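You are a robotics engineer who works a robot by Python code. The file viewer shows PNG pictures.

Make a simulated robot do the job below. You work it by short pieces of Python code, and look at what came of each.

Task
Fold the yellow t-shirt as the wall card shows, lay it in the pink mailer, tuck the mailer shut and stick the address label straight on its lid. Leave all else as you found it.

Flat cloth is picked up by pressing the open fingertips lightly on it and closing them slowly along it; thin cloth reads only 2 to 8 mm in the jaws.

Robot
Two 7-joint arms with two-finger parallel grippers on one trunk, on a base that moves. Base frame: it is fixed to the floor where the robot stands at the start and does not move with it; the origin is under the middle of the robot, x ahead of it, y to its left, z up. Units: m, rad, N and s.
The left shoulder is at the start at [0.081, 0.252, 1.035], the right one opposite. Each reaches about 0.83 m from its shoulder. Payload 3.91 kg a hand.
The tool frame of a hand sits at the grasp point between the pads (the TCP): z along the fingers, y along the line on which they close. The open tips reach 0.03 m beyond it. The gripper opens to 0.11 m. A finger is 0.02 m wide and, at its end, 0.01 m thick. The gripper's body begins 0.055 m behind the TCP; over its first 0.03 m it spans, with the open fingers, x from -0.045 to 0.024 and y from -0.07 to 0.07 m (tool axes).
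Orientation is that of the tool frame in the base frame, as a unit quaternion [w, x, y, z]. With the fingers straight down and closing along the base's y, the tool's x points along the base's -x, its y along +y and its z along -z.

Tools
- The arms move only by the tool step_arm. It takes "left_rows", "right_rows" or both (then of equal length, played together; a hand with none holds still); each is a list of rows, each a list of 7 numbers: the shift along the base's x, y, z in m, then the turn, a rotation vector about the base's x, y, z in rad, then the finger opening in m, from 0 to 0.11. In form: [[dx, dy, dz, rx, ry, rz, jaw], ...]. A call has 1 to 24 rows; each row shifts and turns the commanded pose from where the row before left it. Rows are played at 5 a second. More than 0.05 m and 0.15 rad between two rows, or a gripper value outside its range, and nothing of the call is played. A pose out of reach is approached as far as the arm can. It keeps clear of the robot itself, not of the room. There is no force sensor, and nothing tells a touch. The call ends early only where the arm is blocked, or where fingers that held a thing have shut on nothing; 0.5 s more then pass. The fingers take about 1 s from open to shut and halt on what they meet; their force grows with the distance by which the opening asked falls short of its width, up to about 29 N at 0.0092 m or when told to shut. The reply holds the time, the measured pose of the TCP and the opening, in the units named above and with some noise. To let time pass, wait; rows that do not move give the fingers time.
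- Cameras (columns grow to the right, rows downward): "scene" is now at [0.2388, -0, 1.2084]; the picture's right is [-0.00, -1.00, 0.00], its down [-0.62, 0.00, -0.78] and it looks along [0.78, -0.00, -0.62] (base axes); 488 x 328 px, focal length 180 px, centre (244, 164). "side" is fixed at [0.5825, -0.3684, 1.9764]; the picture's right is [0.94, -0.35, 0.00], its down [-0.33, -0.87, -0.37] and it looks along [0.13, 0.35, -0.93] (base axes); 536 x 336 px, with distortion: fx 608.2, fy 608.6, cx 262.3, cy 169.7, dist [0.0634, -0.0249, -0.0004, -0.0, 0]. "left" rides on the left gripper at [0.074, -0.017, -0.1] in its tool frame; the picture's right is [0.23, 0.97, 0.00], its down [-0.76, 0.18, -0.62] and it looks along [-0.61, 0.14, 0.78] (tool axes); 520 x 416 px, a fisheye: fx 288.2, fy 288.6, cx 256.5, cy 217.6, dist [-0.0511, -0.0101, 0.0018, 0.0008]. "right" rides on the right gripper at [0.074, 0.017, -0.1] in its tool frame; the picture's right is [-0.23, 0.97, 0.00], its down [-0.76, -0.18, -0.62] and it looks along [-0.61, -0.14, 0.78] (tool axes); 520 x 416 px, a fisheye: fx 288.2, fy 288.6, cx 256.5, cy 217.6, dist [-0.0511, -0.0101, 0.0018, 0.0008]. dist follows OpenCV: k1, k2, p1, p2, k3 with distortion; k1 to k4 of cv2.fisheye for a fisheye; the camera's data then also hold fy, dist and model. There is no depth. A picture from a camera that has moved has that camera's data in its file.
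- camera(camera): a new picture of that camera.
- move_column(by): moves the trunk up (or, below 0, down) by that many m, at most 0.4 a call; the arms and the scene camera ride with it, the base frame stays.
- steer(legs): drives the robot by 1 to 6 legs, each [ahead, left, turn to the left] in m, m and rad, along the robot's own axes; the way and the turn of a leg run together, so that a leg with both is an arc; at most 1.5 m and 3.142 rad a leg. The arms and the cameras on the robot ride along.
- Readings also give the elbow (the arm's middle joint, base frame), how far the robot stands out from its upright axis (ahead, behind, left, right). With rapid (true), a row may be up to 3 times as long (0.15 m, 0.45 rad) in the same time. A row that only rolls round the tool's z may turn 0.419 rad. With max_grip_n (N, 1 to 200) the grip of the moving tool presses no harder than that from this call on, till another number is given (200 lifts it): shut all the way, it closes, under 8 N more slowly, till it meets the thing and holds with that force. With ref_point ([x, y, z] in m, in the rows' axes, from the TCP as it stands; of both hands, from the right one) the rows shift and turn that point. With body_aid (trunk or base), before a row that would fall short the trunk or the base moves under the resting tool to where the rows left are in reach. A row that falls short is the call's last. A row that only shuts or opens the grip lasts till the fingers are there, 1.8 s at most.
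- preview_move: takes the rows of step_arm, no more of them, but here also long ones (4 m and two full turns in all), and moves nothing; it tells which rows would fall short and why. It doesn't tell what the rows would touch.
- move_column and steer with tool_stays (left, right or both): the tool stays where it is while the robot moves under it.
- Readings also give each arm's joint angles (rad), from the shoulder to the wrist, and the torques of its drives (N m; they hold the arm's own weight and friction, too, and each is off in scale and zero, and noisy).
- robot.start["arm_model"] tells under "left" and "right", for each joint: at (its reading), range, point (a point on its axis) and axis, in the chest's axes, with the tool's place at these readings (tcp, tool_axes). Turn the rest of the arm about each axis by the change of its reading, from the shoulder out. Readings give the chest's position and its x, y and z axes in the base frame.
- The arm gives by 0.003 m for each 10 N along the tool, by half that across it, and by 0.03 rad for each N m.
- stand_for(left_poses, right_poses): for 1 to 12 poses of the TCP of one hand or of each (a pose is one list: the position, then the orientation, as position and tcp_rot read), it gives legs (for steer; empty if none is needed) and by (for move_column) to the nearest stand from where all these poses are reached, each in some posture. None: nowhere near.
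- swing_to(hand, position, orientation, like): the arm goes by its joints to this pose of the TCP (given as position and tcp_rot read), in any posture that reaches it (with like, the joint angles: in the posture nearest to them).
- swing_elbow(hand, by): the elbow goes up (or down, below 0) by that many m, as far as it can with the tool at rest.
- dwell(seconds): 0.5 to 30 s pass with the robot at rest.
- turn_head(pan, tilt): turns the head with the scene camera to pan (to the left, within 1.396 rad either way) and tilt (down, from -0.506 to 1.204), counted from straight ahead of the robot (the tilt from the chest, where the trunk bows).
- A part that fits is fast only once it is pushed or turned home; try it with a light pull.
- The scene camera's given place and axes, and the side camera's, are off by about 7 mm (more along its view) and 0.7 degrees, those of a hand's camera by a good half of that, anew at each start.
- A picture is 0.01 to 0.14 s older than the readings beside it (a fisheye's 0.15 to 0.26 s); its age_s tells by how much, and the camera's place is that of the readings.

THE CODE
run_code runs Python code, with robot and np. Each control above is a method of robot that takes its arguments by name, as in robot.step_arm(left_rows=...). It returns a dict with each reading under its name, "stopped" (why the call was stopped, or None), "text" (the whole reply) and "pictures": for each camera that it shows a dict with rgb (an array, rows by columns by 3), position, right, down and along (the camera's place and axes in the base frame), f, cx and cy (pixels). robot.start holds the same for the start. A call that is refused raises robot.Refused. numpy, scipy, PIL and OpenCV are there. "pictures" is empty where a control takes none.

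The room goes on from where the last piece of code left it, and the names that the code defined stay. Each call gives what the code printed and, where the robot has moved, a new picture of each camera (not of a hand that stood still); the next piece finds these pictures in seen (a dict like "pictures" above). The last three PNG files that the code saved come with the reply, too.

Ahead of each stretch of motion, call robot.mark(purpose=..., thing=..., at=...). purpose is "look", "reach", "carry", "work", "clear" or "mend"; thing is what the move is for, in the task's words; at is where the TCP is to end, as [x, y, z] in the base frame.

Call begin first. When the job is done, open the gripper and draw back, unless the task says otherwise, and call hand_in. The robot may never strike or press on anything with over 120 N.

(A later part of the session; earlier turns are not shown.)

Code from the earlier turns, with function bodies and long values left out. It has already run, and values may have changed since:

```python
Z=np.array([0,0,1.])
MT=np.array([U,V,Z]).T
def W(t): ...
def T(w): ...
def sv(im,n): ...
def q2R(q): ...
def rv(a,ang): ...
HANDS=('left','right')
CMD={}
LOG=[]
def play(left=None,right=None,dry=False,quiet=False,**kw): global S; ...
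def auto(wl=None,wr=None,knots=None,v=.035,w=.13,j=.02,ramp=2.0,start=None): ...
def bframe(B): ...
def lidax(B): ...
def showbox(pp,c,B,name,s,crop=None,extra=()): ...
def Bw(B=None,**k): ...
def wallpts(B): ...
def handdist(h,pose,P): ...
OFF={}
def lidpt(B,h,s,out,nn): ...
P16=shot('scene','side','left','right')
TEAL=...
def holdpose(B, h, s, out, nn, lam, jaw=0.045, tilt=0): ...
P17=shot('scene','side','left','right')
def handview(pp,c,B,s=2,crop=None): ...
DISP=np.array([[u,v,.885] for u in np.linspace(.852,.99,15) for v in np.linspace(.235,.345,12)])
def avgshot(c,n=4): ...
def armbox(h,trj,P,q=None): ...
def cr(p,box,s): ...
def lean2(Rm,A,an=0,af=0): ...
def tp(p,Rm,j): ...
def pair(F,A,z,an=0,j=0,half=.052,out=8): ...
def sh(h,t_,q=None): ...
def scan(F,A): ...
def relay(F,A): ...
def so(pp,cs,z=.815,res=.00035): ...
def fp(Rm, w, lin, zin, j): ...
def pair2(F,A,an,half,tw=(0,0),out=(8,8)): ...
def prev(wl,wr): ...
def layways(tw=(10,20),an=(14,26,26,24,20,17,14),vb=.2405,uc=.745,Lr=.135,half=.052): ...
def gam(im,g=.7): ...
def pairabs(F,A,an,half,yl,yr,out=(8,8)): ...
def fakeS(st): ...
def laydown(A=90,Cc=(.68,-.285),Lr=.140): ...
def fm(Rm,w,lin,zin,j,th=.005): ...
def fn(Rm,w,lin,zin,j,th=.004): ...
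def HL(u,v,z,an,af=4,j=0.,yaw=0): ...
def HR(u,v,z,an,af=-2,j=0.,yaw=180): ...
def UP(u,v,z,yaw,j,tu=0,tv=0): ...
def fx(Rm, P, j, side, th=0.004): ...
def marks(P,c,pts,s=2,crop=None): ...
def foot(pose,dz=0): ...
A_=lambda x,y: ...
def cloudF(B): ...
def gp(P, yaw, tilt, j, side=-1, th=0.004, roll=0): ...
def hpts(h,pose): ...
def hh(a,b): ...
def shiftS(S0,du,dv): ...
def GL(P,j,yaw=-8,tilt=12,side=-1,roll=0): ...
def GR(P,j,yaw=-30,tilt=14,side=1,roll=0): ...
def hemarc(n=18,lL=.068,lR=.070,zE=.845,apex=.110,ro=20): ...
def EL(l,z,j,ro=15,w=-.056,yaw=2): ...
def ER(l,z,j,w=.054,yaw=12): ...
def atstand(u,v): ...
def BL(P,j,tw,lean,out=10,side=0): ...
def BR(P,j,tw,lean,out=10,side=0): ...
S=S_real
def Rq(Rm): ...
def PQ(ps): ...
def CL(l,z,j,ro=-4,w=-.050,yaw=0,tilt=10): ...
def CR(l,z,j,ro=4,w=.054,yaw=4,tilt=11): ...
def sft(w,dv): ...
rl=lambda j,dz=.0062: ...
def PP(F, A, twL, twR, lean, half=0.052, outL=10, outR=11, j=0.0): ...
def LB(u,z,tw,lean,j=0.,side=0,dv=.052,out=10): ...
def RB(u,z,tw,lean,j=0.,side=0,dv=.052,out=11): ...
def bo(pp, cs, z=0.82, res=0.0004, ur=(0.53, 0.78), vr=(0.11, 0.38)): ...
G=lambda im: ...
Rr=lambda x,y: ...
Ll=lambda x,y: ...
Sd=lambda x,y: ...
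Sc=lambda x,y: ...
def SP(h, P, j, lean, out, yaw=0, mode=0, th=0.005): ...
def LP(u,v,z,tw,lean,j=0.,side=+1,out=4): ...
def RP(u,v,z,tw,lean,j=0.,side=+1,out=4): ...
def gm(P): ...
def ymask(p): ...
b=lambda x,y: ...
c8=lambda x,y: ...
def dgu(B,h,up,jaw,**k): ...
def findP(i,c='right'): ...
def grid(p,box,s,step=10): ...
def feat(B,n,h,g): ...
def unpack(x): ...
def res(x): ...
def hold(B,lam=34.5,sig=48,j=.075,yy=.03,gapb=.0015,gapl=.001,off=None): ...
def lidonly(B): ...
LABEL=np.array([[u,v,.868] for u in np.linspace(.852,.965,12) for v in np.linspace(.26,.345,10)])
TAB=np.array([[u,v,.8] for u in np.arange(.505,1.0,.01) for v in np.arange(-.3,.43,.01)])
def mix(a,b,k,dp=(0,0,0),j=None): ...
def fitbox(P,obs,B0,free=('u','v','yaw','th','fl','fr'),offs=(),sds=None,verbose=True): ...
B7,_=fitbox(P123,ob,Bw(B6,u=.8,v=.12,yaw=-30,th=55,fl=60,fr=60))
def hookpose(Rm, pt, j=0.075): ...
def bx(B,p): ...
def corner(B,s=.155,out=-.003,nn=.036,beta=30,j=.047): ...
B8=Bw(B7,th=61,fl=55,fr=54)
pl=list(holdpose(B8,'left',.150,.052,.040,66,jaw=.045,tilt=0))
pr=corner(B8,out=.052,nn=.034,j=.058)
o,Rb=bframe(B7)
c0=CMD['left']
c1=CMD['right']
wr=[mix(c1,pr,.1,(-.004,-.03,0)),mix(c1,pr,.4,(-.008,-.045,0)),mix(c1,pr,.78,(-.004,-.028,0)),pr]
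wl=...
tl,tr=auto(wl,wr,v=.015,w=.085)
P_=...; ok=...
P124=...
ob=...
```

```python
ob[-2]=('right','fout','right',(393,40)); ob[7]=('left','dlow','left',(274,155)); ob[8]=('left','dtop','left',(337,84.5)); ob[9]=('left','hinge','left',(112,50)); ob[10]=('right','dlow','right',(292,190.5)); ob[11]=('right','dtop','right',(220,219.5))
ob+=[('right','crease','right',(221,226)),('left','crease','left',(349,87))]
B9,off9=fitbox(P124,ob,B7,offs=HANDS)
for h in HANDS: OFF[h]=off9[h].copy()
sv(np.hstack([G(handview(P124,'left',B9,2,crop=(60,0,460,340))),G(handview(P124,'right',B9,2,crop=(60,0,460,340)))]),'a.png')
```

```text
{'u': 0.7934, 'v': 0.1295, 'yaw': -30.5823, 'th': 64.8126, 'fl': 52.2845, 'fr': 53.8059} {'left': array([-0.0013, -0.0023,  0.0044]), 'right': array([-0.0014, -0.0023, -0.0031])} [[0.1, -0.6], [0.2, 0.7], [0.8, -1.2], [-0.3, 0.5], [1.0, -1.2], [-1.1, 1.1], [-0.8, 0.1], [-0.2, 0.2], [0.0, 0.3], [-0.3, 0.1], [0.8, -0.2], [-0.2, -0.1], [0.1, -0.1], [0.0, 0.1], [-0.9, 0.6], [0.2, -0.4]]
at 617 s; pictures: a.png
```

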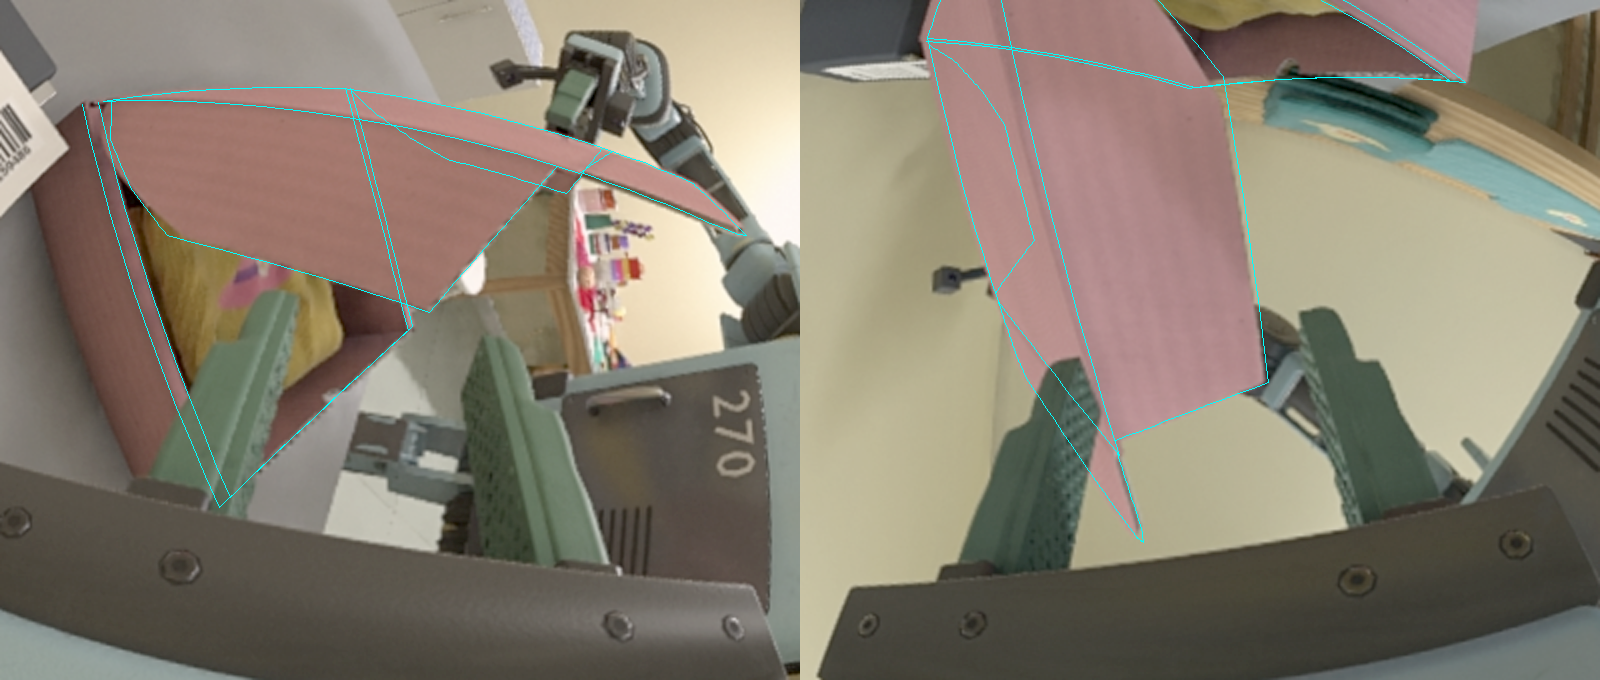

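```python
sv(np.vstack([np.hstack([G(P16[c]['rgb']) for c in HANDS]),np.hstack([G(P17[c]['rgb']) for c in HANDS])]),'a.png')
print(LOG[36]['text'][:600])
```

```text
time_s: 142.5
left_position: [0.7948, 0.0844, 1.0509]
left_tcp_rot: [-0.001, 0.984, -0.175, -0.006]
left_finger_gap: 0.0452
left_joint angles: [2.086, 0.677, -1.887, 1.857, -1.4, 1.381, 1.101]
left_joint torques: [16.83, -2.4, 7.82, -3.05, 0.17, -0.32, -0.12]
left_elbow: [0.733, 0.381, 1.296]
right_position: [0.7216, -0.1294, 1.051]
right_tcp_rot: [-0.002, 0.985, -0.174, -0.005]
right_finger_gap: 0.0449
right_joint angles: [1.707, 0.346, -1.403, 1.686, -1.649, 1.714, 1.351]
right_joint torques: [24.79, 1.85, 4.41, 0.39, 0.1, -0.29, 0.07]
right_elbow: [0.5342, -0.3699, 1.2008]
left joints allow
at 617 s; pictures: a.png
```

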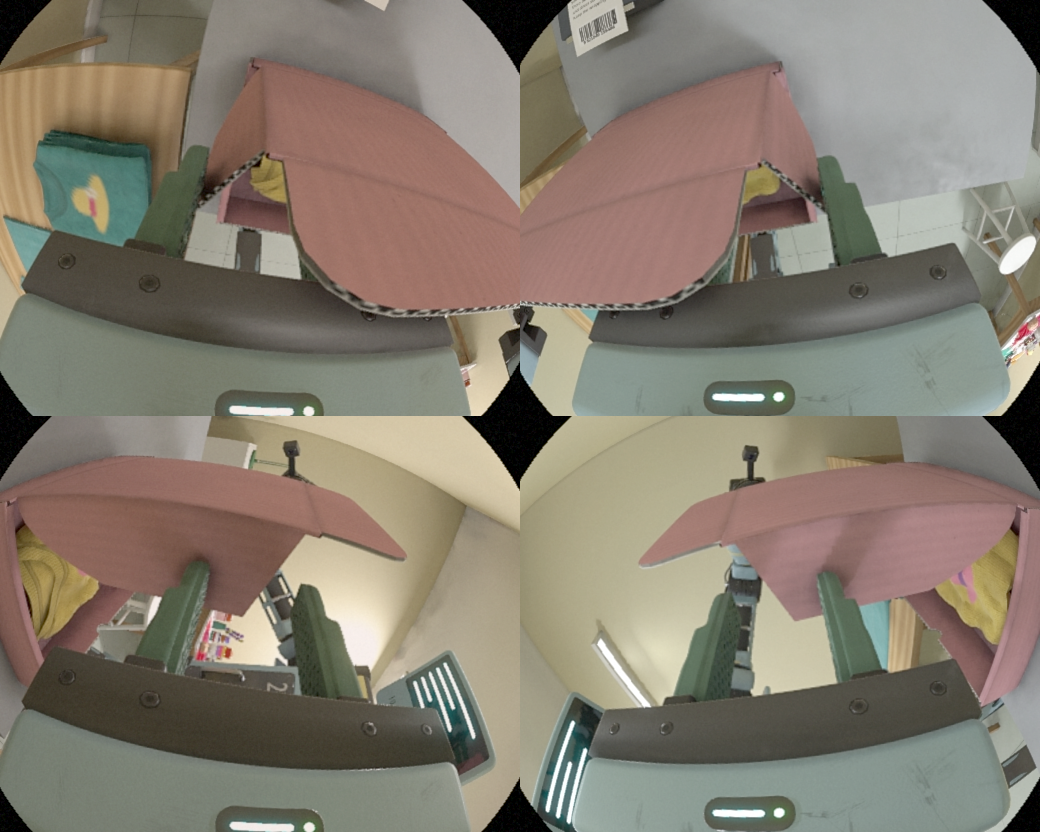

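```python
def HL(B,out=-.002,nn=.040,lam=66,tilt=0,s=.152): return list(holdpose(B,'left',s,out,nn,lam,jaw=.045,tilt=tilt))
wl=[HL(B9,.044,.0365),HL(B9,.034,.036),HL(B9,.017,.043),HL(B9,-.002,.040)]
wr=[corner(B9,out=.040,nn=.031,j=.058),corner(B9,out=.0255,nn=.0324,j=.058),corner(B9,out=.012,nn=.0378,j=.056),corner(B9,out=-.002,nn=.038,j=.048)]
print(prev(wl,wr))
tl,tr=auto(wl,wr,v=.009,w=.08,j=.004); print(len(tl))
print(np.array([handdist('right',a,lidonly(B9)+OFF['right']) for a in tr]).T.round(3)); print(np.array([handdist('left',a,lidonly(B9)+OFF['left']) for a in tl]).T.round(3))
play(tl,tr)
B10=Bw(B9,fl=93,fr=93)
P125={c:avgshot(c) for c in ('scene','side','left','right')}
sv(np.hstack([G(handview(P125,'left',B10,2,crop=(0,0,400,300))),G(handview(P125,'right',B10,2,crop=(60,0,460,300)))]),'a.png')
showbox(P125,'side',B10,'b.png',4,crop=(170,100,400,336))
```

```text
every row is in reach
10
[[0.065 0.06  0.053 0.047 0.042 0.04  0.039 0.036 0.034 0.032]
 [0.026 0.025 0.023 0.021 0.018 0.016 0.011 0.008 0.005 0.004]
 [0.11  0.109 0.106 0.101 0.093 0.086 0.078 0.072 0.067 0.064]
 [0.146 0.143 0.137 0.131 0.123 0.116 0.108 0.101 0.096 0.094]]
[[0.05  0.044 0.036 0.03  0.029 0.032 0.034 0.032 0.031 0.03 ]
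 [0.065 0.06  0.052 0.045 0.04  0.038 0.036 0.033 0.031 0.03 ]
 [0.106 0.103 0.096 0.088 0.081 0.075 0.068 0.062 0.057 0.054]
 [0.155 0.153 0.149 0.142 0.133 0.125 0.117 0.11  0.106 0.103]]
left [0.7593 0.2987 1.0186] off [0.9 2.4 0.2] rot [ 0.4 -0.2  0.2] gap 0.0459 q [ 1.46  0.65 -1.4   1.25 -0.62  1.31 -0.53] tau [17.83, -1.04, 7.65, 1.91, 1.38, -0.07, -0.06] elb [0.54 0.6  1.14]
right [0.6694 0.055  0.9996] off [-0.9  0.1 -0.6] rot [-0.1 -0.2  0.3] gap 0.0497 q [ 0.92  1.01 -1.06  1.96 -0.74  0.64  1.31] tau [15.77, 6.47, 3.73, 2.81, 0.44, -0.66, 0.07] elb [ 0.45 -0.35  1.09]
at 620 s; pictures: scene, right, left, side, a.png, b.png
```

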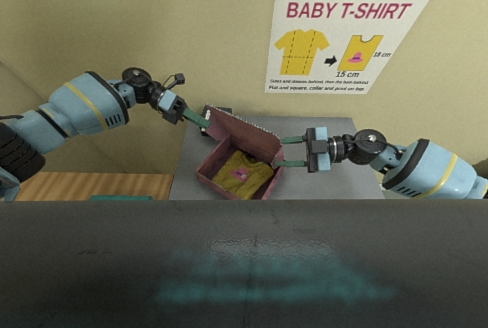

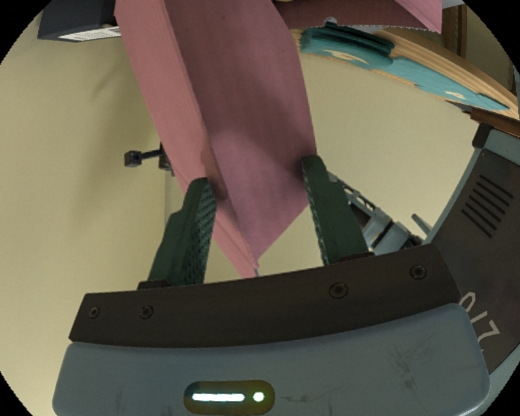

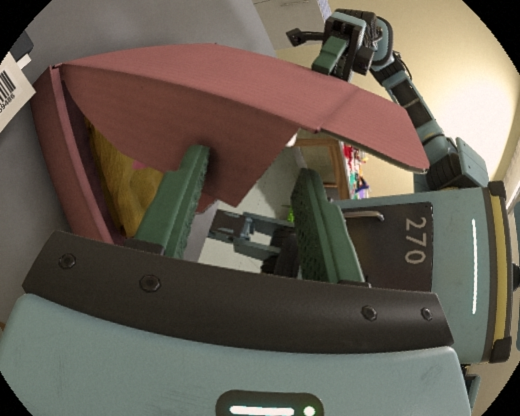

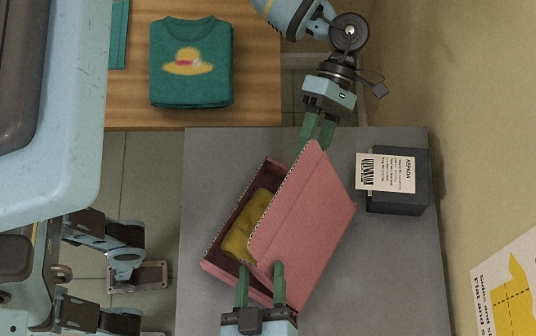

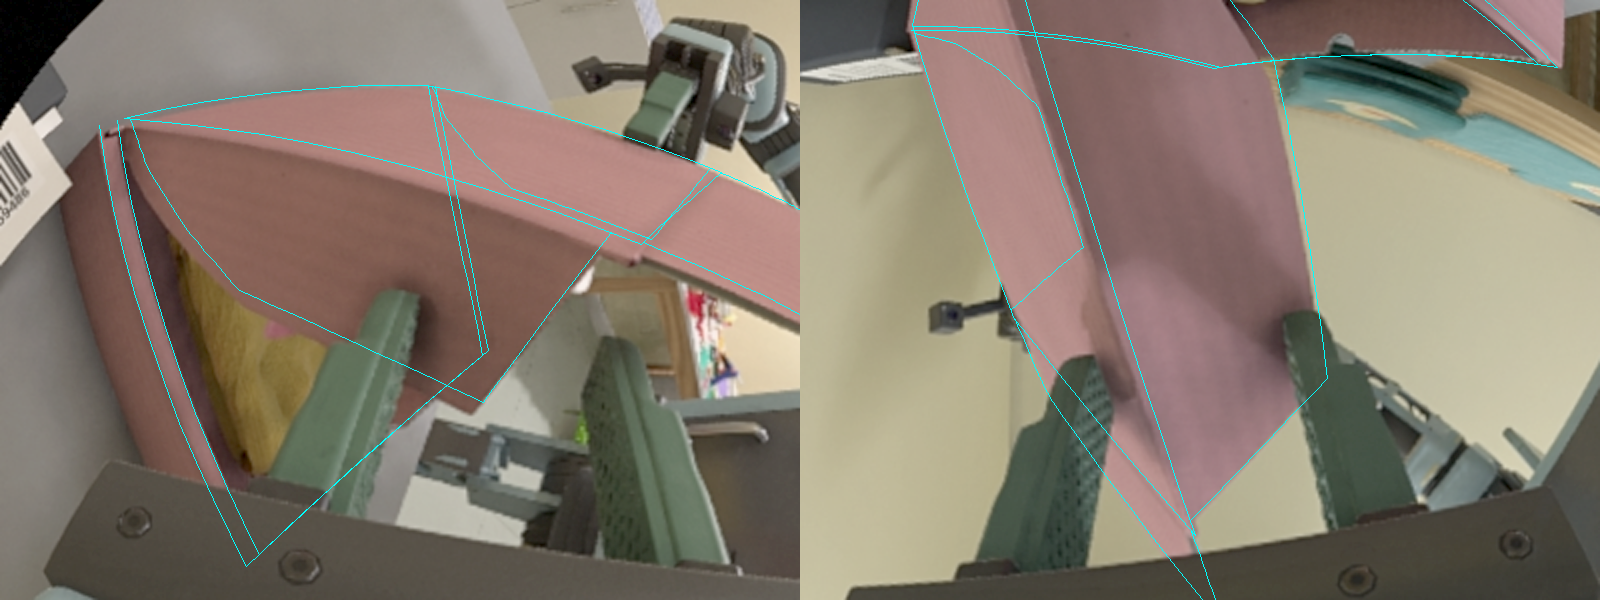

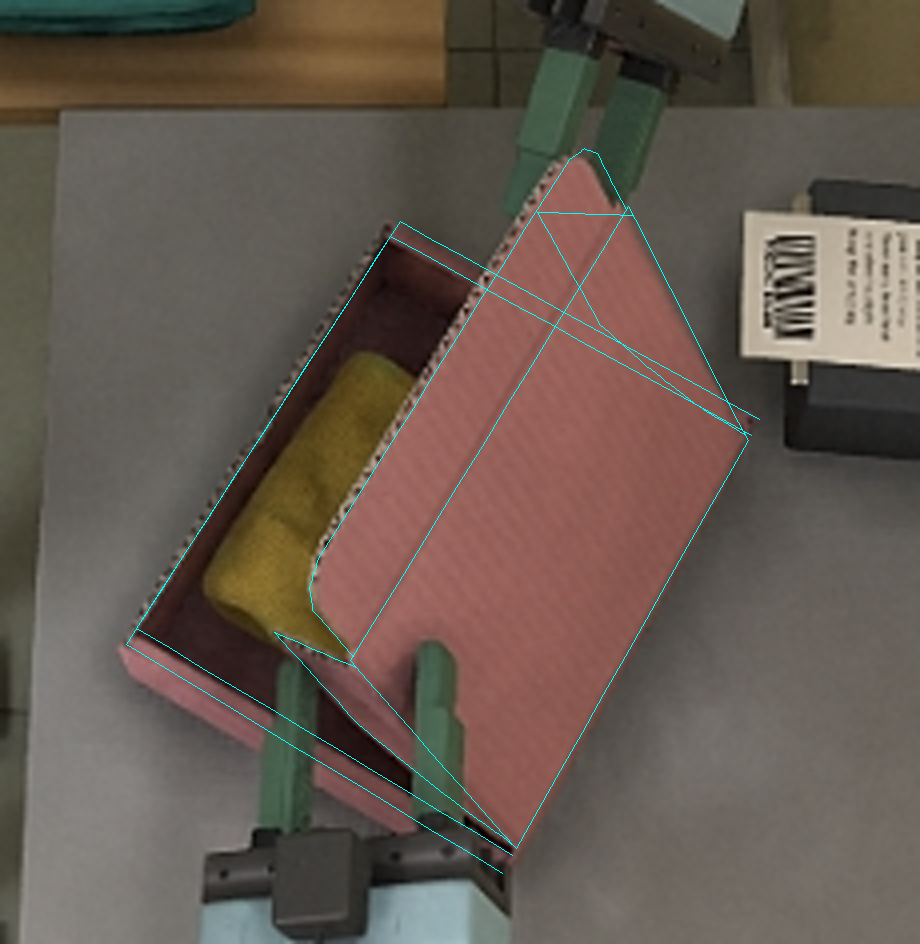

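```python
ob=[('side','fout','left',(266.5,156)),('side','fout','right',(199.5,261)),('side','bout','left',(358,205.5)),('side','crease','left',(325,152.5)),('side','crease','right',(257.5,265.5)),
('left','dlow','left',(237,206.5)),('left','dtop','left',(298,126)),('left','crease','left',(318,131)),('left','hinge','left',(63,64)),('right','dtop','right',(254,262)),('right','fout','right',(442,33)),('right','bout','left',(113,16))]
B10,off10=fitbox(P125,ob,B10,offs=HANDS)
def tips(B,off):
    o,e,y,n=lidax(B)
    for h in HANDS:
        p=T(S[h+'_position'])-off[h]; Rm=MT.T@q2R(S[h+'_tcp_rot']); j=S[h+'_finger_gap']
        for sg in(1,-1): print(h,sg,[tuple(np.round([(q-o)@e,abs((q-o)@y)-B['a'],(q-o)@n],4).tolist()) for q in (p+Rm@[x,sg*j/2,.03] for x in(-.01,.01))])
tips(B10,off10)
```

```text
{'u': 0.7912, 'v': 0.129, 'yaw': -30.1017, 'th': 65.1263, 'fl': 89.7598, 'fr': 97.688} {'left': array([-0.0027, -0.0011,  0.0015]), 'right': array([ 0.0009, -0.0032, -0.0018])} [[0.9, -0.4], [-0.2, 1.2], [0.6, -0.6], [0.3, -1.2], [-1.3, 0.7], [0.4, 0.4], [1.0, 0.5], [-0.8, -1.1], [-0.4, 0.3], [0.2, 0.3], [-0.5, 0.1], [0.8, -0.9]]
left 1 [(0.1939, -0.0157, 0.0467), (0.1942, -0.0159, 0.0267)]
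left -1 [(0.1521, 0.0032, 0.0459), (0.1524, 0.003, 0.0259)]
right 1 [(0.164, -0.0031, 0.0428), (0.144, -0.0031, 0.0426)]
right -1 [(0.1644, -0.0278, -0.0003), (0.1444, -0.0278, -0.0005)]
at 620 s; pictures: none, as the robot has not moved
```

```python
for h in HANDS: OFF[h]=off10[h].copy()
def lidframe(B,h):
    o,e,y,n=lidax(B); return o+OFF[h],np.array([e,y,n]).T
def rel(B,h,ps):
    o,M=lidframe(B,h); return [M.T@(ps[0]-o),M.T@ps[1],ps[2]]
def att(B,h,r,d=(0,0,0)):
    o,M=lidframe(B,h); return [o+M@(r[0]+np.array(d)),M@r[1],r[2]]
RL={h:rel(B10,h,CMD[h]) for h in HANDS}; RL['left'][0]=RL['left'][0]+[0,-.0025,0]; RL['right'][0]=RL['right'][0]+[0,-.0003,0]
ths=[63,58,52,45,38,31,24]
wl=[att(Bw(B10,th=t),'left',RL['left']) for t in ths]; wr=[att(Bw(B10,th=t),'right',RL['right']) for t in ths]
def moveB(Ba,Bb,k):
    ca=bx(Ba,[-.13,0,0]); cb=bx(Bb,[-.13,0,0]); yaw=Ba['yaw']*(1-k)+Bb['yaw']*k; c=ca*(1-k)+cb*k; o=c+rv(Z,np.radians(yaw))@[.13,0,0]
    return Bw(Ba,u=float(o[0]),v=float(o[1]),yaw=yaw,th=Ba['th']*(1-k)+Bb['th']*k)
Ba=Bw(B10,th=24); Bb=Bw(B10,th=23,u=.746,v=.246,yaw=1.)
dl=[att(moveB(Ba,Bb,k),'left',RL['left']) for k in(.2,.4,.6,.8,1)]; dr=[att(moveB(Ba,Bb,k),'right',RL['right']) for k in(.2,.4,.6,.8,1)]
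print(prev(wl+dl,wr+dr))
t1=auto(wl,wr,v=.012,w=.07); t2=auto(dl,dr,v=.009,w=.05,start={'left':t1[0][-1],'right':t1[1][-1]}); print(len(t1[0]),len(t2[0]))
sh('left',t1[0]+t2[0]); sh('right',t1[1]+t2[1])
ENV=np.vstack([DISP,LABEL,TEAL,TAB])
for h,i in(('left',0),('right',1)):
    print(h,'wall',np.min([handdist(h,a,wallpts(B10)+OFF[h]) for a in t1[i]],0),'env',np.min([handdist(h,a,ENV) for a in t1[i]+t2[i]],0),armbox(h,t1[i]+t2[i],ENV).min())
print([round(float(np.min(np.linalg.norm(wallpts(moveB(Ba,Bb,k))[:,None]-np.vstack([DISP,LABEL])[None],axis=2))),3) for k in(0,.1,.2,.4,.7,1)])
```

```text
every row is in reach
14 18
   left 32 err 0.0001 mg 0.44 (row 31 j4) step 0.09 q [ 0.2   1.22 -0.81  2.07 -0.11  0.46 -2.03]
   right 32 err 0.0001 mg 0.29 (row 13 j4) step 0.22 q [ 1.18  0.85 -1.51  1.94 -1.05  0.63  0.73]
left wall [0.0369 0.0168 0.0589 0.1418] env [0.0985 0.0716 0.0174 0.1228] 0.05
right wall [0.0136 0.067  0.0778 0.092 ] env [0.073  0.1195 0.0776 0.0966] 0.132
[0.005, 0.008, 0.016, 0.036, 0.069, 0.104]
at 620 s; pictures: scene, side
```

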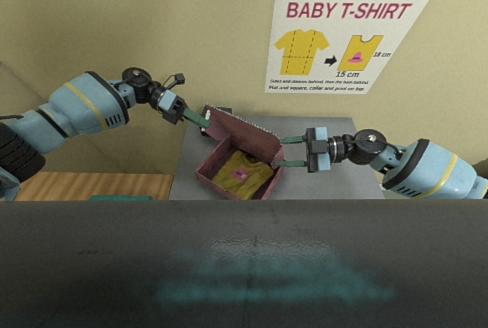

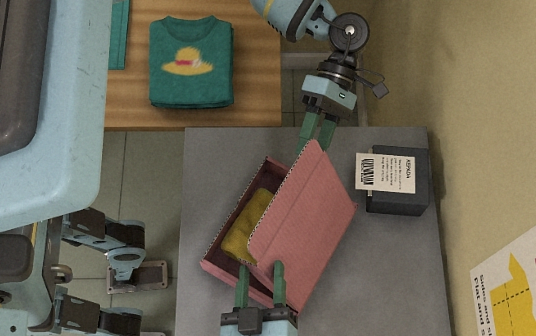

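```python
robot.mark(purpose='work',thing='pink mailer, bring the lid down',at=[float(x) for x in W(wr[-1][0])])
t1=auto(wl[:4],wr[:4],v=.011,w=.07); play(*t1)
B11=Bw(B10,th=45,fl=92,fr=96)
P126={c:avgshot(c) for c in ('scene','side','left','right')}
sv(np.hstack([G(handview(P126,'left',B11,2,crop=(0,0,400,300))),G(handview(P126,'right',B11,2,crop=(60,0,460,300)))]),'a.png')
sv(np.hstack([G(cr(P126['side'],(190,120,380,330),4)),G(cr(P126['scene'],(180,105,300,210),8))]),'b.png')
```

```text
left [0.7179 0.319  0.972 ] off [0.3 1.8 1. ] rot [ 0.1 -0.2  0.3] gap 0.0456 q [ 1.23  0.79 -1.29  1.44 -0.62  1.16 -0.94] tau [14.57, 1.66, 6.88, 2.25, 0.89, 0.12, -0.14] elb [0.49 0.64 1.1 ]
right [0.6323 0.0771 0.9679] off [-0.5  0.8  0.1] rot [-0.3 -0.1  0.2] gap 0.047 q [ 1.    1.05 -1.29  2.14 -1.2   0.37  1.4 ] tau [13.27, 6.31, 3.63, 2.86, 0.27, -0.85, 0.03] elb [ 0.45 -0.36  1.1 ]
at 622 s; pictures: scene, right, left, side, a.png, b.png
```

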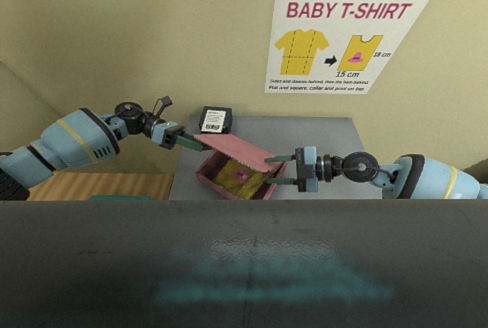

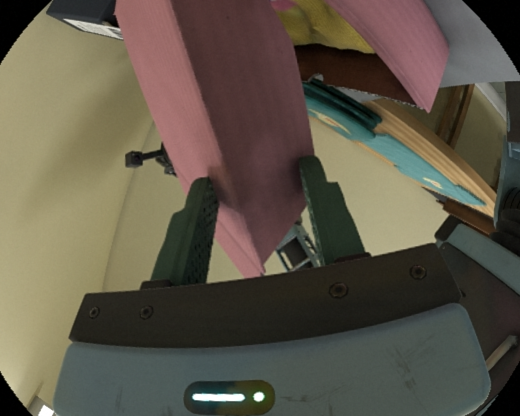

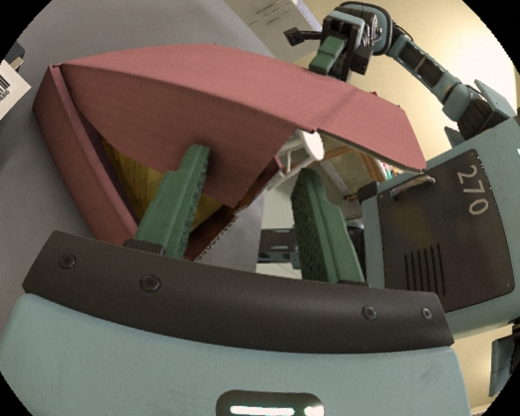

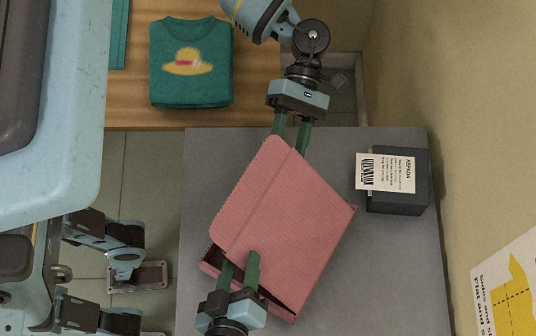

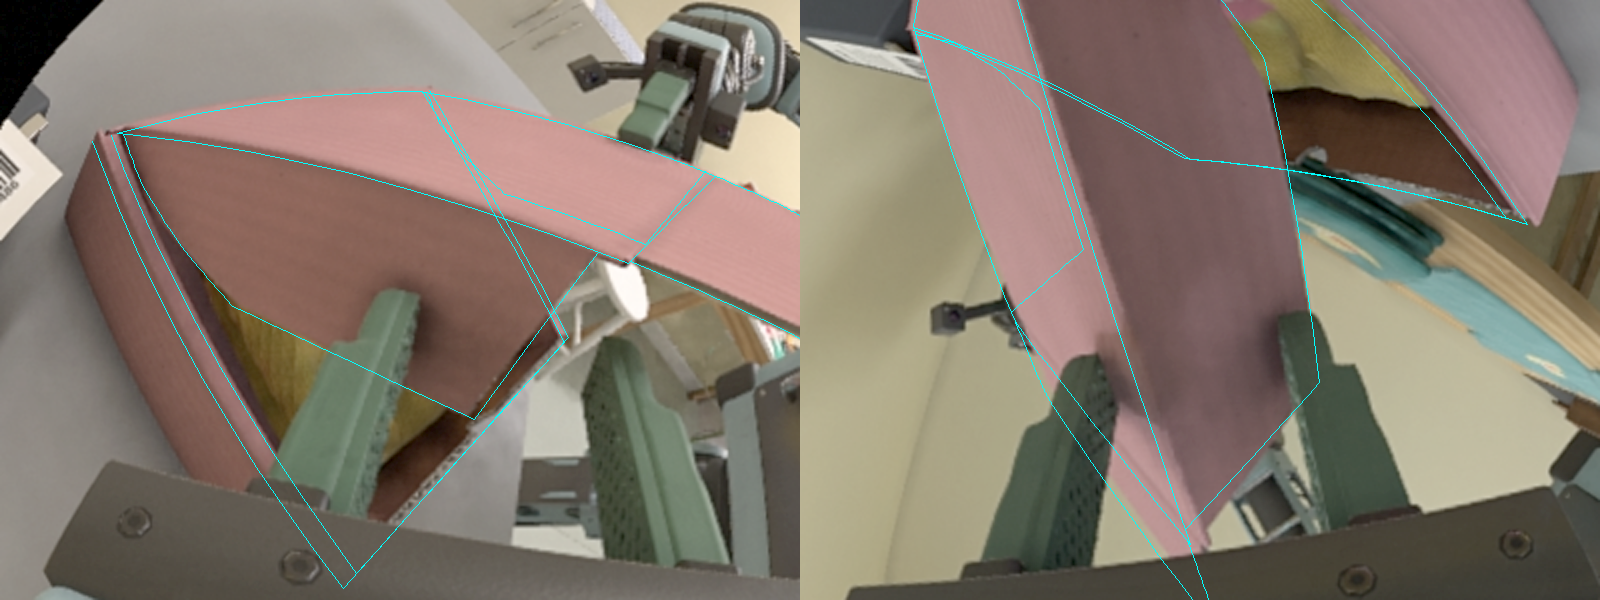

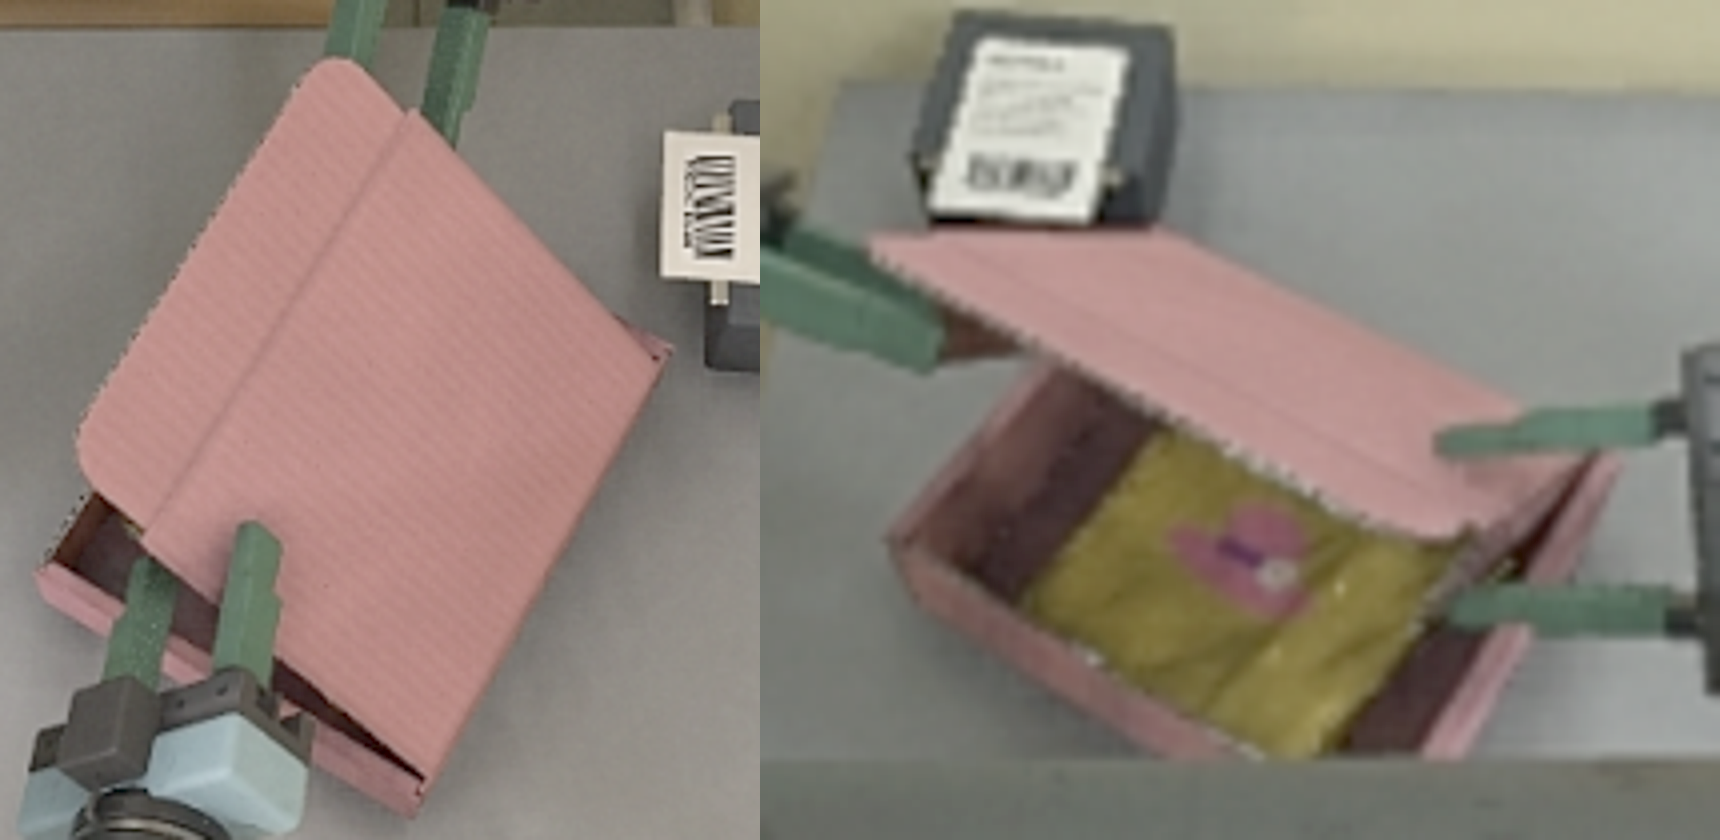

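```python
def moveB2(k):
    B=moveB(Ba,Bb,k); return Bw(B,u=B['u']-.010*np.sin(np.pi*k**.7))
dl=[att(moveB2(k),'left',RL['left']) for k in(.1,.25,.45)]; dr=[att(moveB2(k),'right',RL['right']) for k in(.1,.25,.45)]
print(prev(wl[4:]+dl,wr[4:]+dr))
t1=auto(wl[4:],wr[4:],v=.011,w=.06); t2=auto(dl,dr,v=.009,w=.045,start={'left':t1[0][-1],'right':t1[1][-1]})
sh('right',t1[1]+t2[1])
play(*t1)
robot.mark(purpose='mend',thing='pink mailer, back to its place',at=[float(x) for x in W(att(Bb,'right',RL['right'])[0])])
play(*t2)
B12=Bw(moveB2(.45),fl=90,fr=95)
P127={c:avgshot(c) for c in ('scene','side','left','right')}
sv(np.hstack([G(handview(P127,'left',B12,2,crop=(0,0,400,300))),G(handview(P127,'right',B12,2,crop=(60,0,460,300)))]),'a.png')
showbox(P127,'side',B12,'b.png',4,crop=(150,90,400,336))
```

```text
every row is in reach
   right 20 err 0.0001 mg 0.29 (row 8 j4) step 0.19 q [ 1.24  0.98 -1.69  2.14 -1.4   0.25  1.17]
left [0.694  0.3329 0.9081] off [0.2 2.  0.1] rot [-0.3 -0.1  0. ] gap 0.0456 q [ 0.98  0.78 -1.16  1.36 -0.57  1.17 -1.48] tau [14.27, 2.74, 6.17, 2.58, 0.96, 0.24, -0.07] elb [0.46 0.64 1.05]
right [0.6052 0.0922 0.92  ] off [-1.3  0.7 -0.2] rot [-0.3 -0.1 -0.1] gap 0.0472 q [ 0.88  1.   -1.33  2.23 -2.27  0.33  2.01] tau [11.96, 5.45, 3.26, 4.03, -0.22, -1.11, 0.08] elb [ 0.44 -0.35  1.07]
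left [0.6218 0.3552 0.9068] off [0.1 1.7 0.2] rot [ 0.2  0.1 -0. ] gap 0.0456 q [ 0.71  1.06 -1.09  1.78 -0.45  0.79 -1.59] tau [9.15, 6.11, 5.94, 2.98, 0.85, 0.36, -0.16] elb [0.37 0.7  1.07]
right [0.5937 0.0995 0.9189] off [-0.7  0.3 -0.2] rot [-0.2  0.2  0.2] gap 0.0472 q [ 1.27  0.98 -1.73  2.14 -1.38  0.23  1.16] tau [13.56, 4.03, 3.25, 3.32, 0.12, -0.62, -0.02] elb [ 0.49 -0.34  1.12]
at 626 s; pictures: scene, right, left, side, a.png, b.png
```

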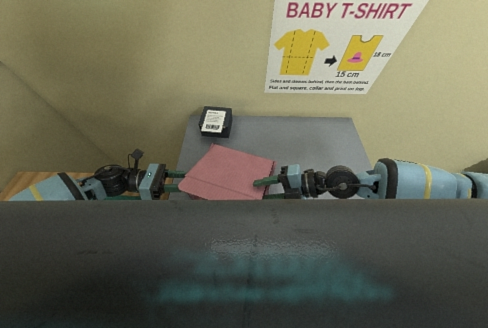

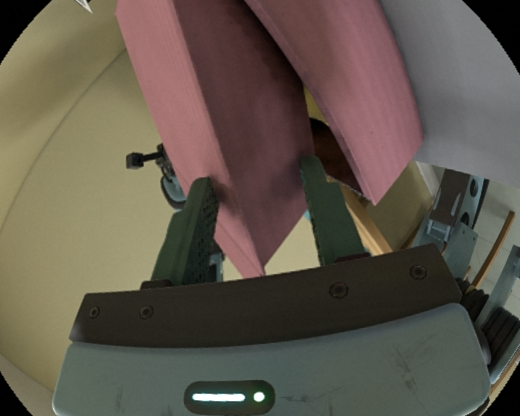

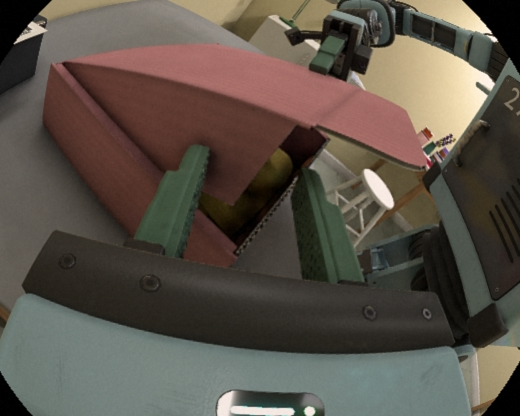

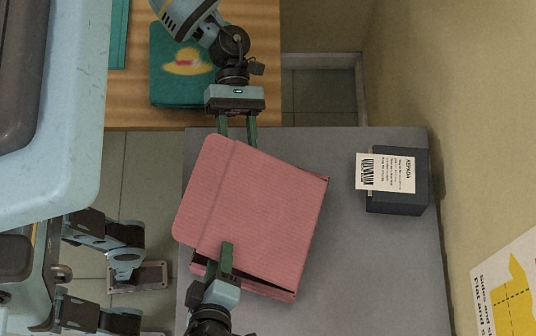

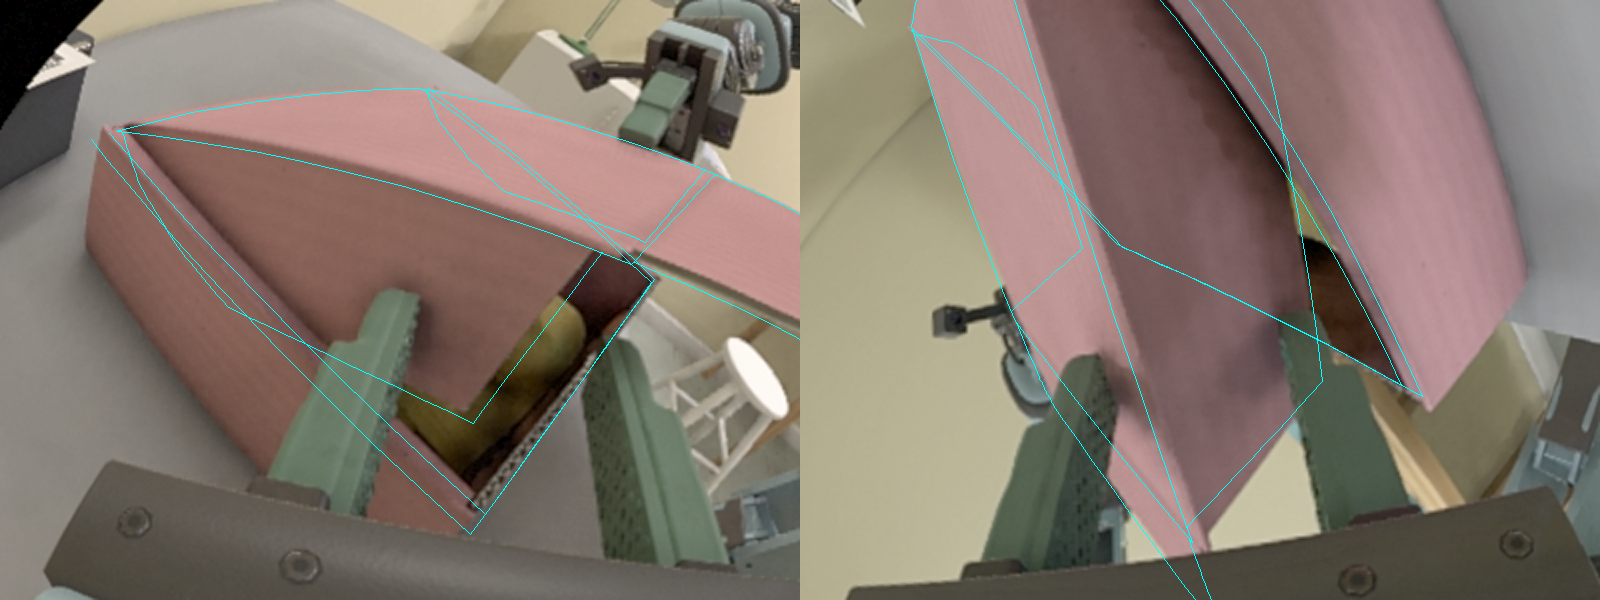

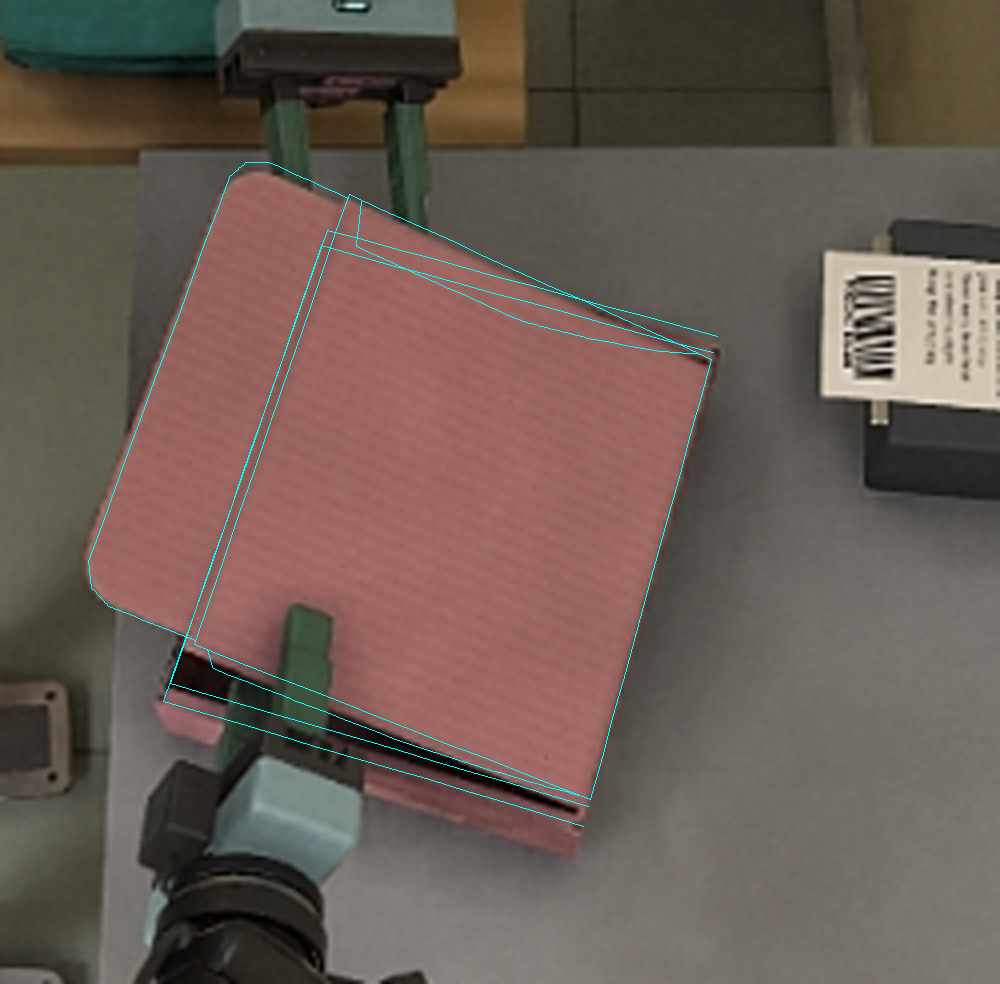

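```python
dl=[att(moveB2(k),'left',RL['left']) for k in(.6,.8,1)]; dr=[att(moveB2(k),'right',RL['right']) for k in(.6,.8,1)]
print(prev(dl,dr))
t2=auto(dl,dr,v=.009,w=.045); play(*t2)
B12=Bw(moveB2(1),fl=90,fr=95,th=24)
P128={c:avgshot(c) for c in ('scene','side','left','right')}
sv(np.hstack([grid(P128['left'],(30,30,450,280),2,20),grid(P128['right'],(90,0,460,250),2,20)]),'a.png')
sv(grid(P128['side'],(160,115,320,285),6),'b.png')
sv(np.hstack([G(handview(P128,'left',B12,2,crop=(0,0,400,300))),G(handview(P128,'right',B12,2,crop=(60,0,460,300)))]),'c.png')
```

```text
every row is in reach
left [0.5567 0.3712 0.9052] off [0.  1.5 0.4] rot [ 0.2 -0.1  0.3] gap 0.0456 q [ 0.18  1.22 -0.8   2.07 -0.12  0.46 -2.02] tau [4.54, 8.4, 5.26, 3.87, 0.51, 0.42, -0.17] elb [0.29 0.72 1.1 ]
right [0.6043 0.1182 0.9174] off [-0.4  0.6 -0.3] rot [0.1 0.1 0.3] gap 0.047 q [ 1.18  0.85 -1.52  1.94 -1.04  0.63  0.72] tau [17.11, 4.19, 3.42, 3.64, 0.43, -0.52, 0.08] elb [ 0.51 -0.31  1.09]
at 629 s; pictures: scene, right, left, side, a.png, b.png, c.png
```

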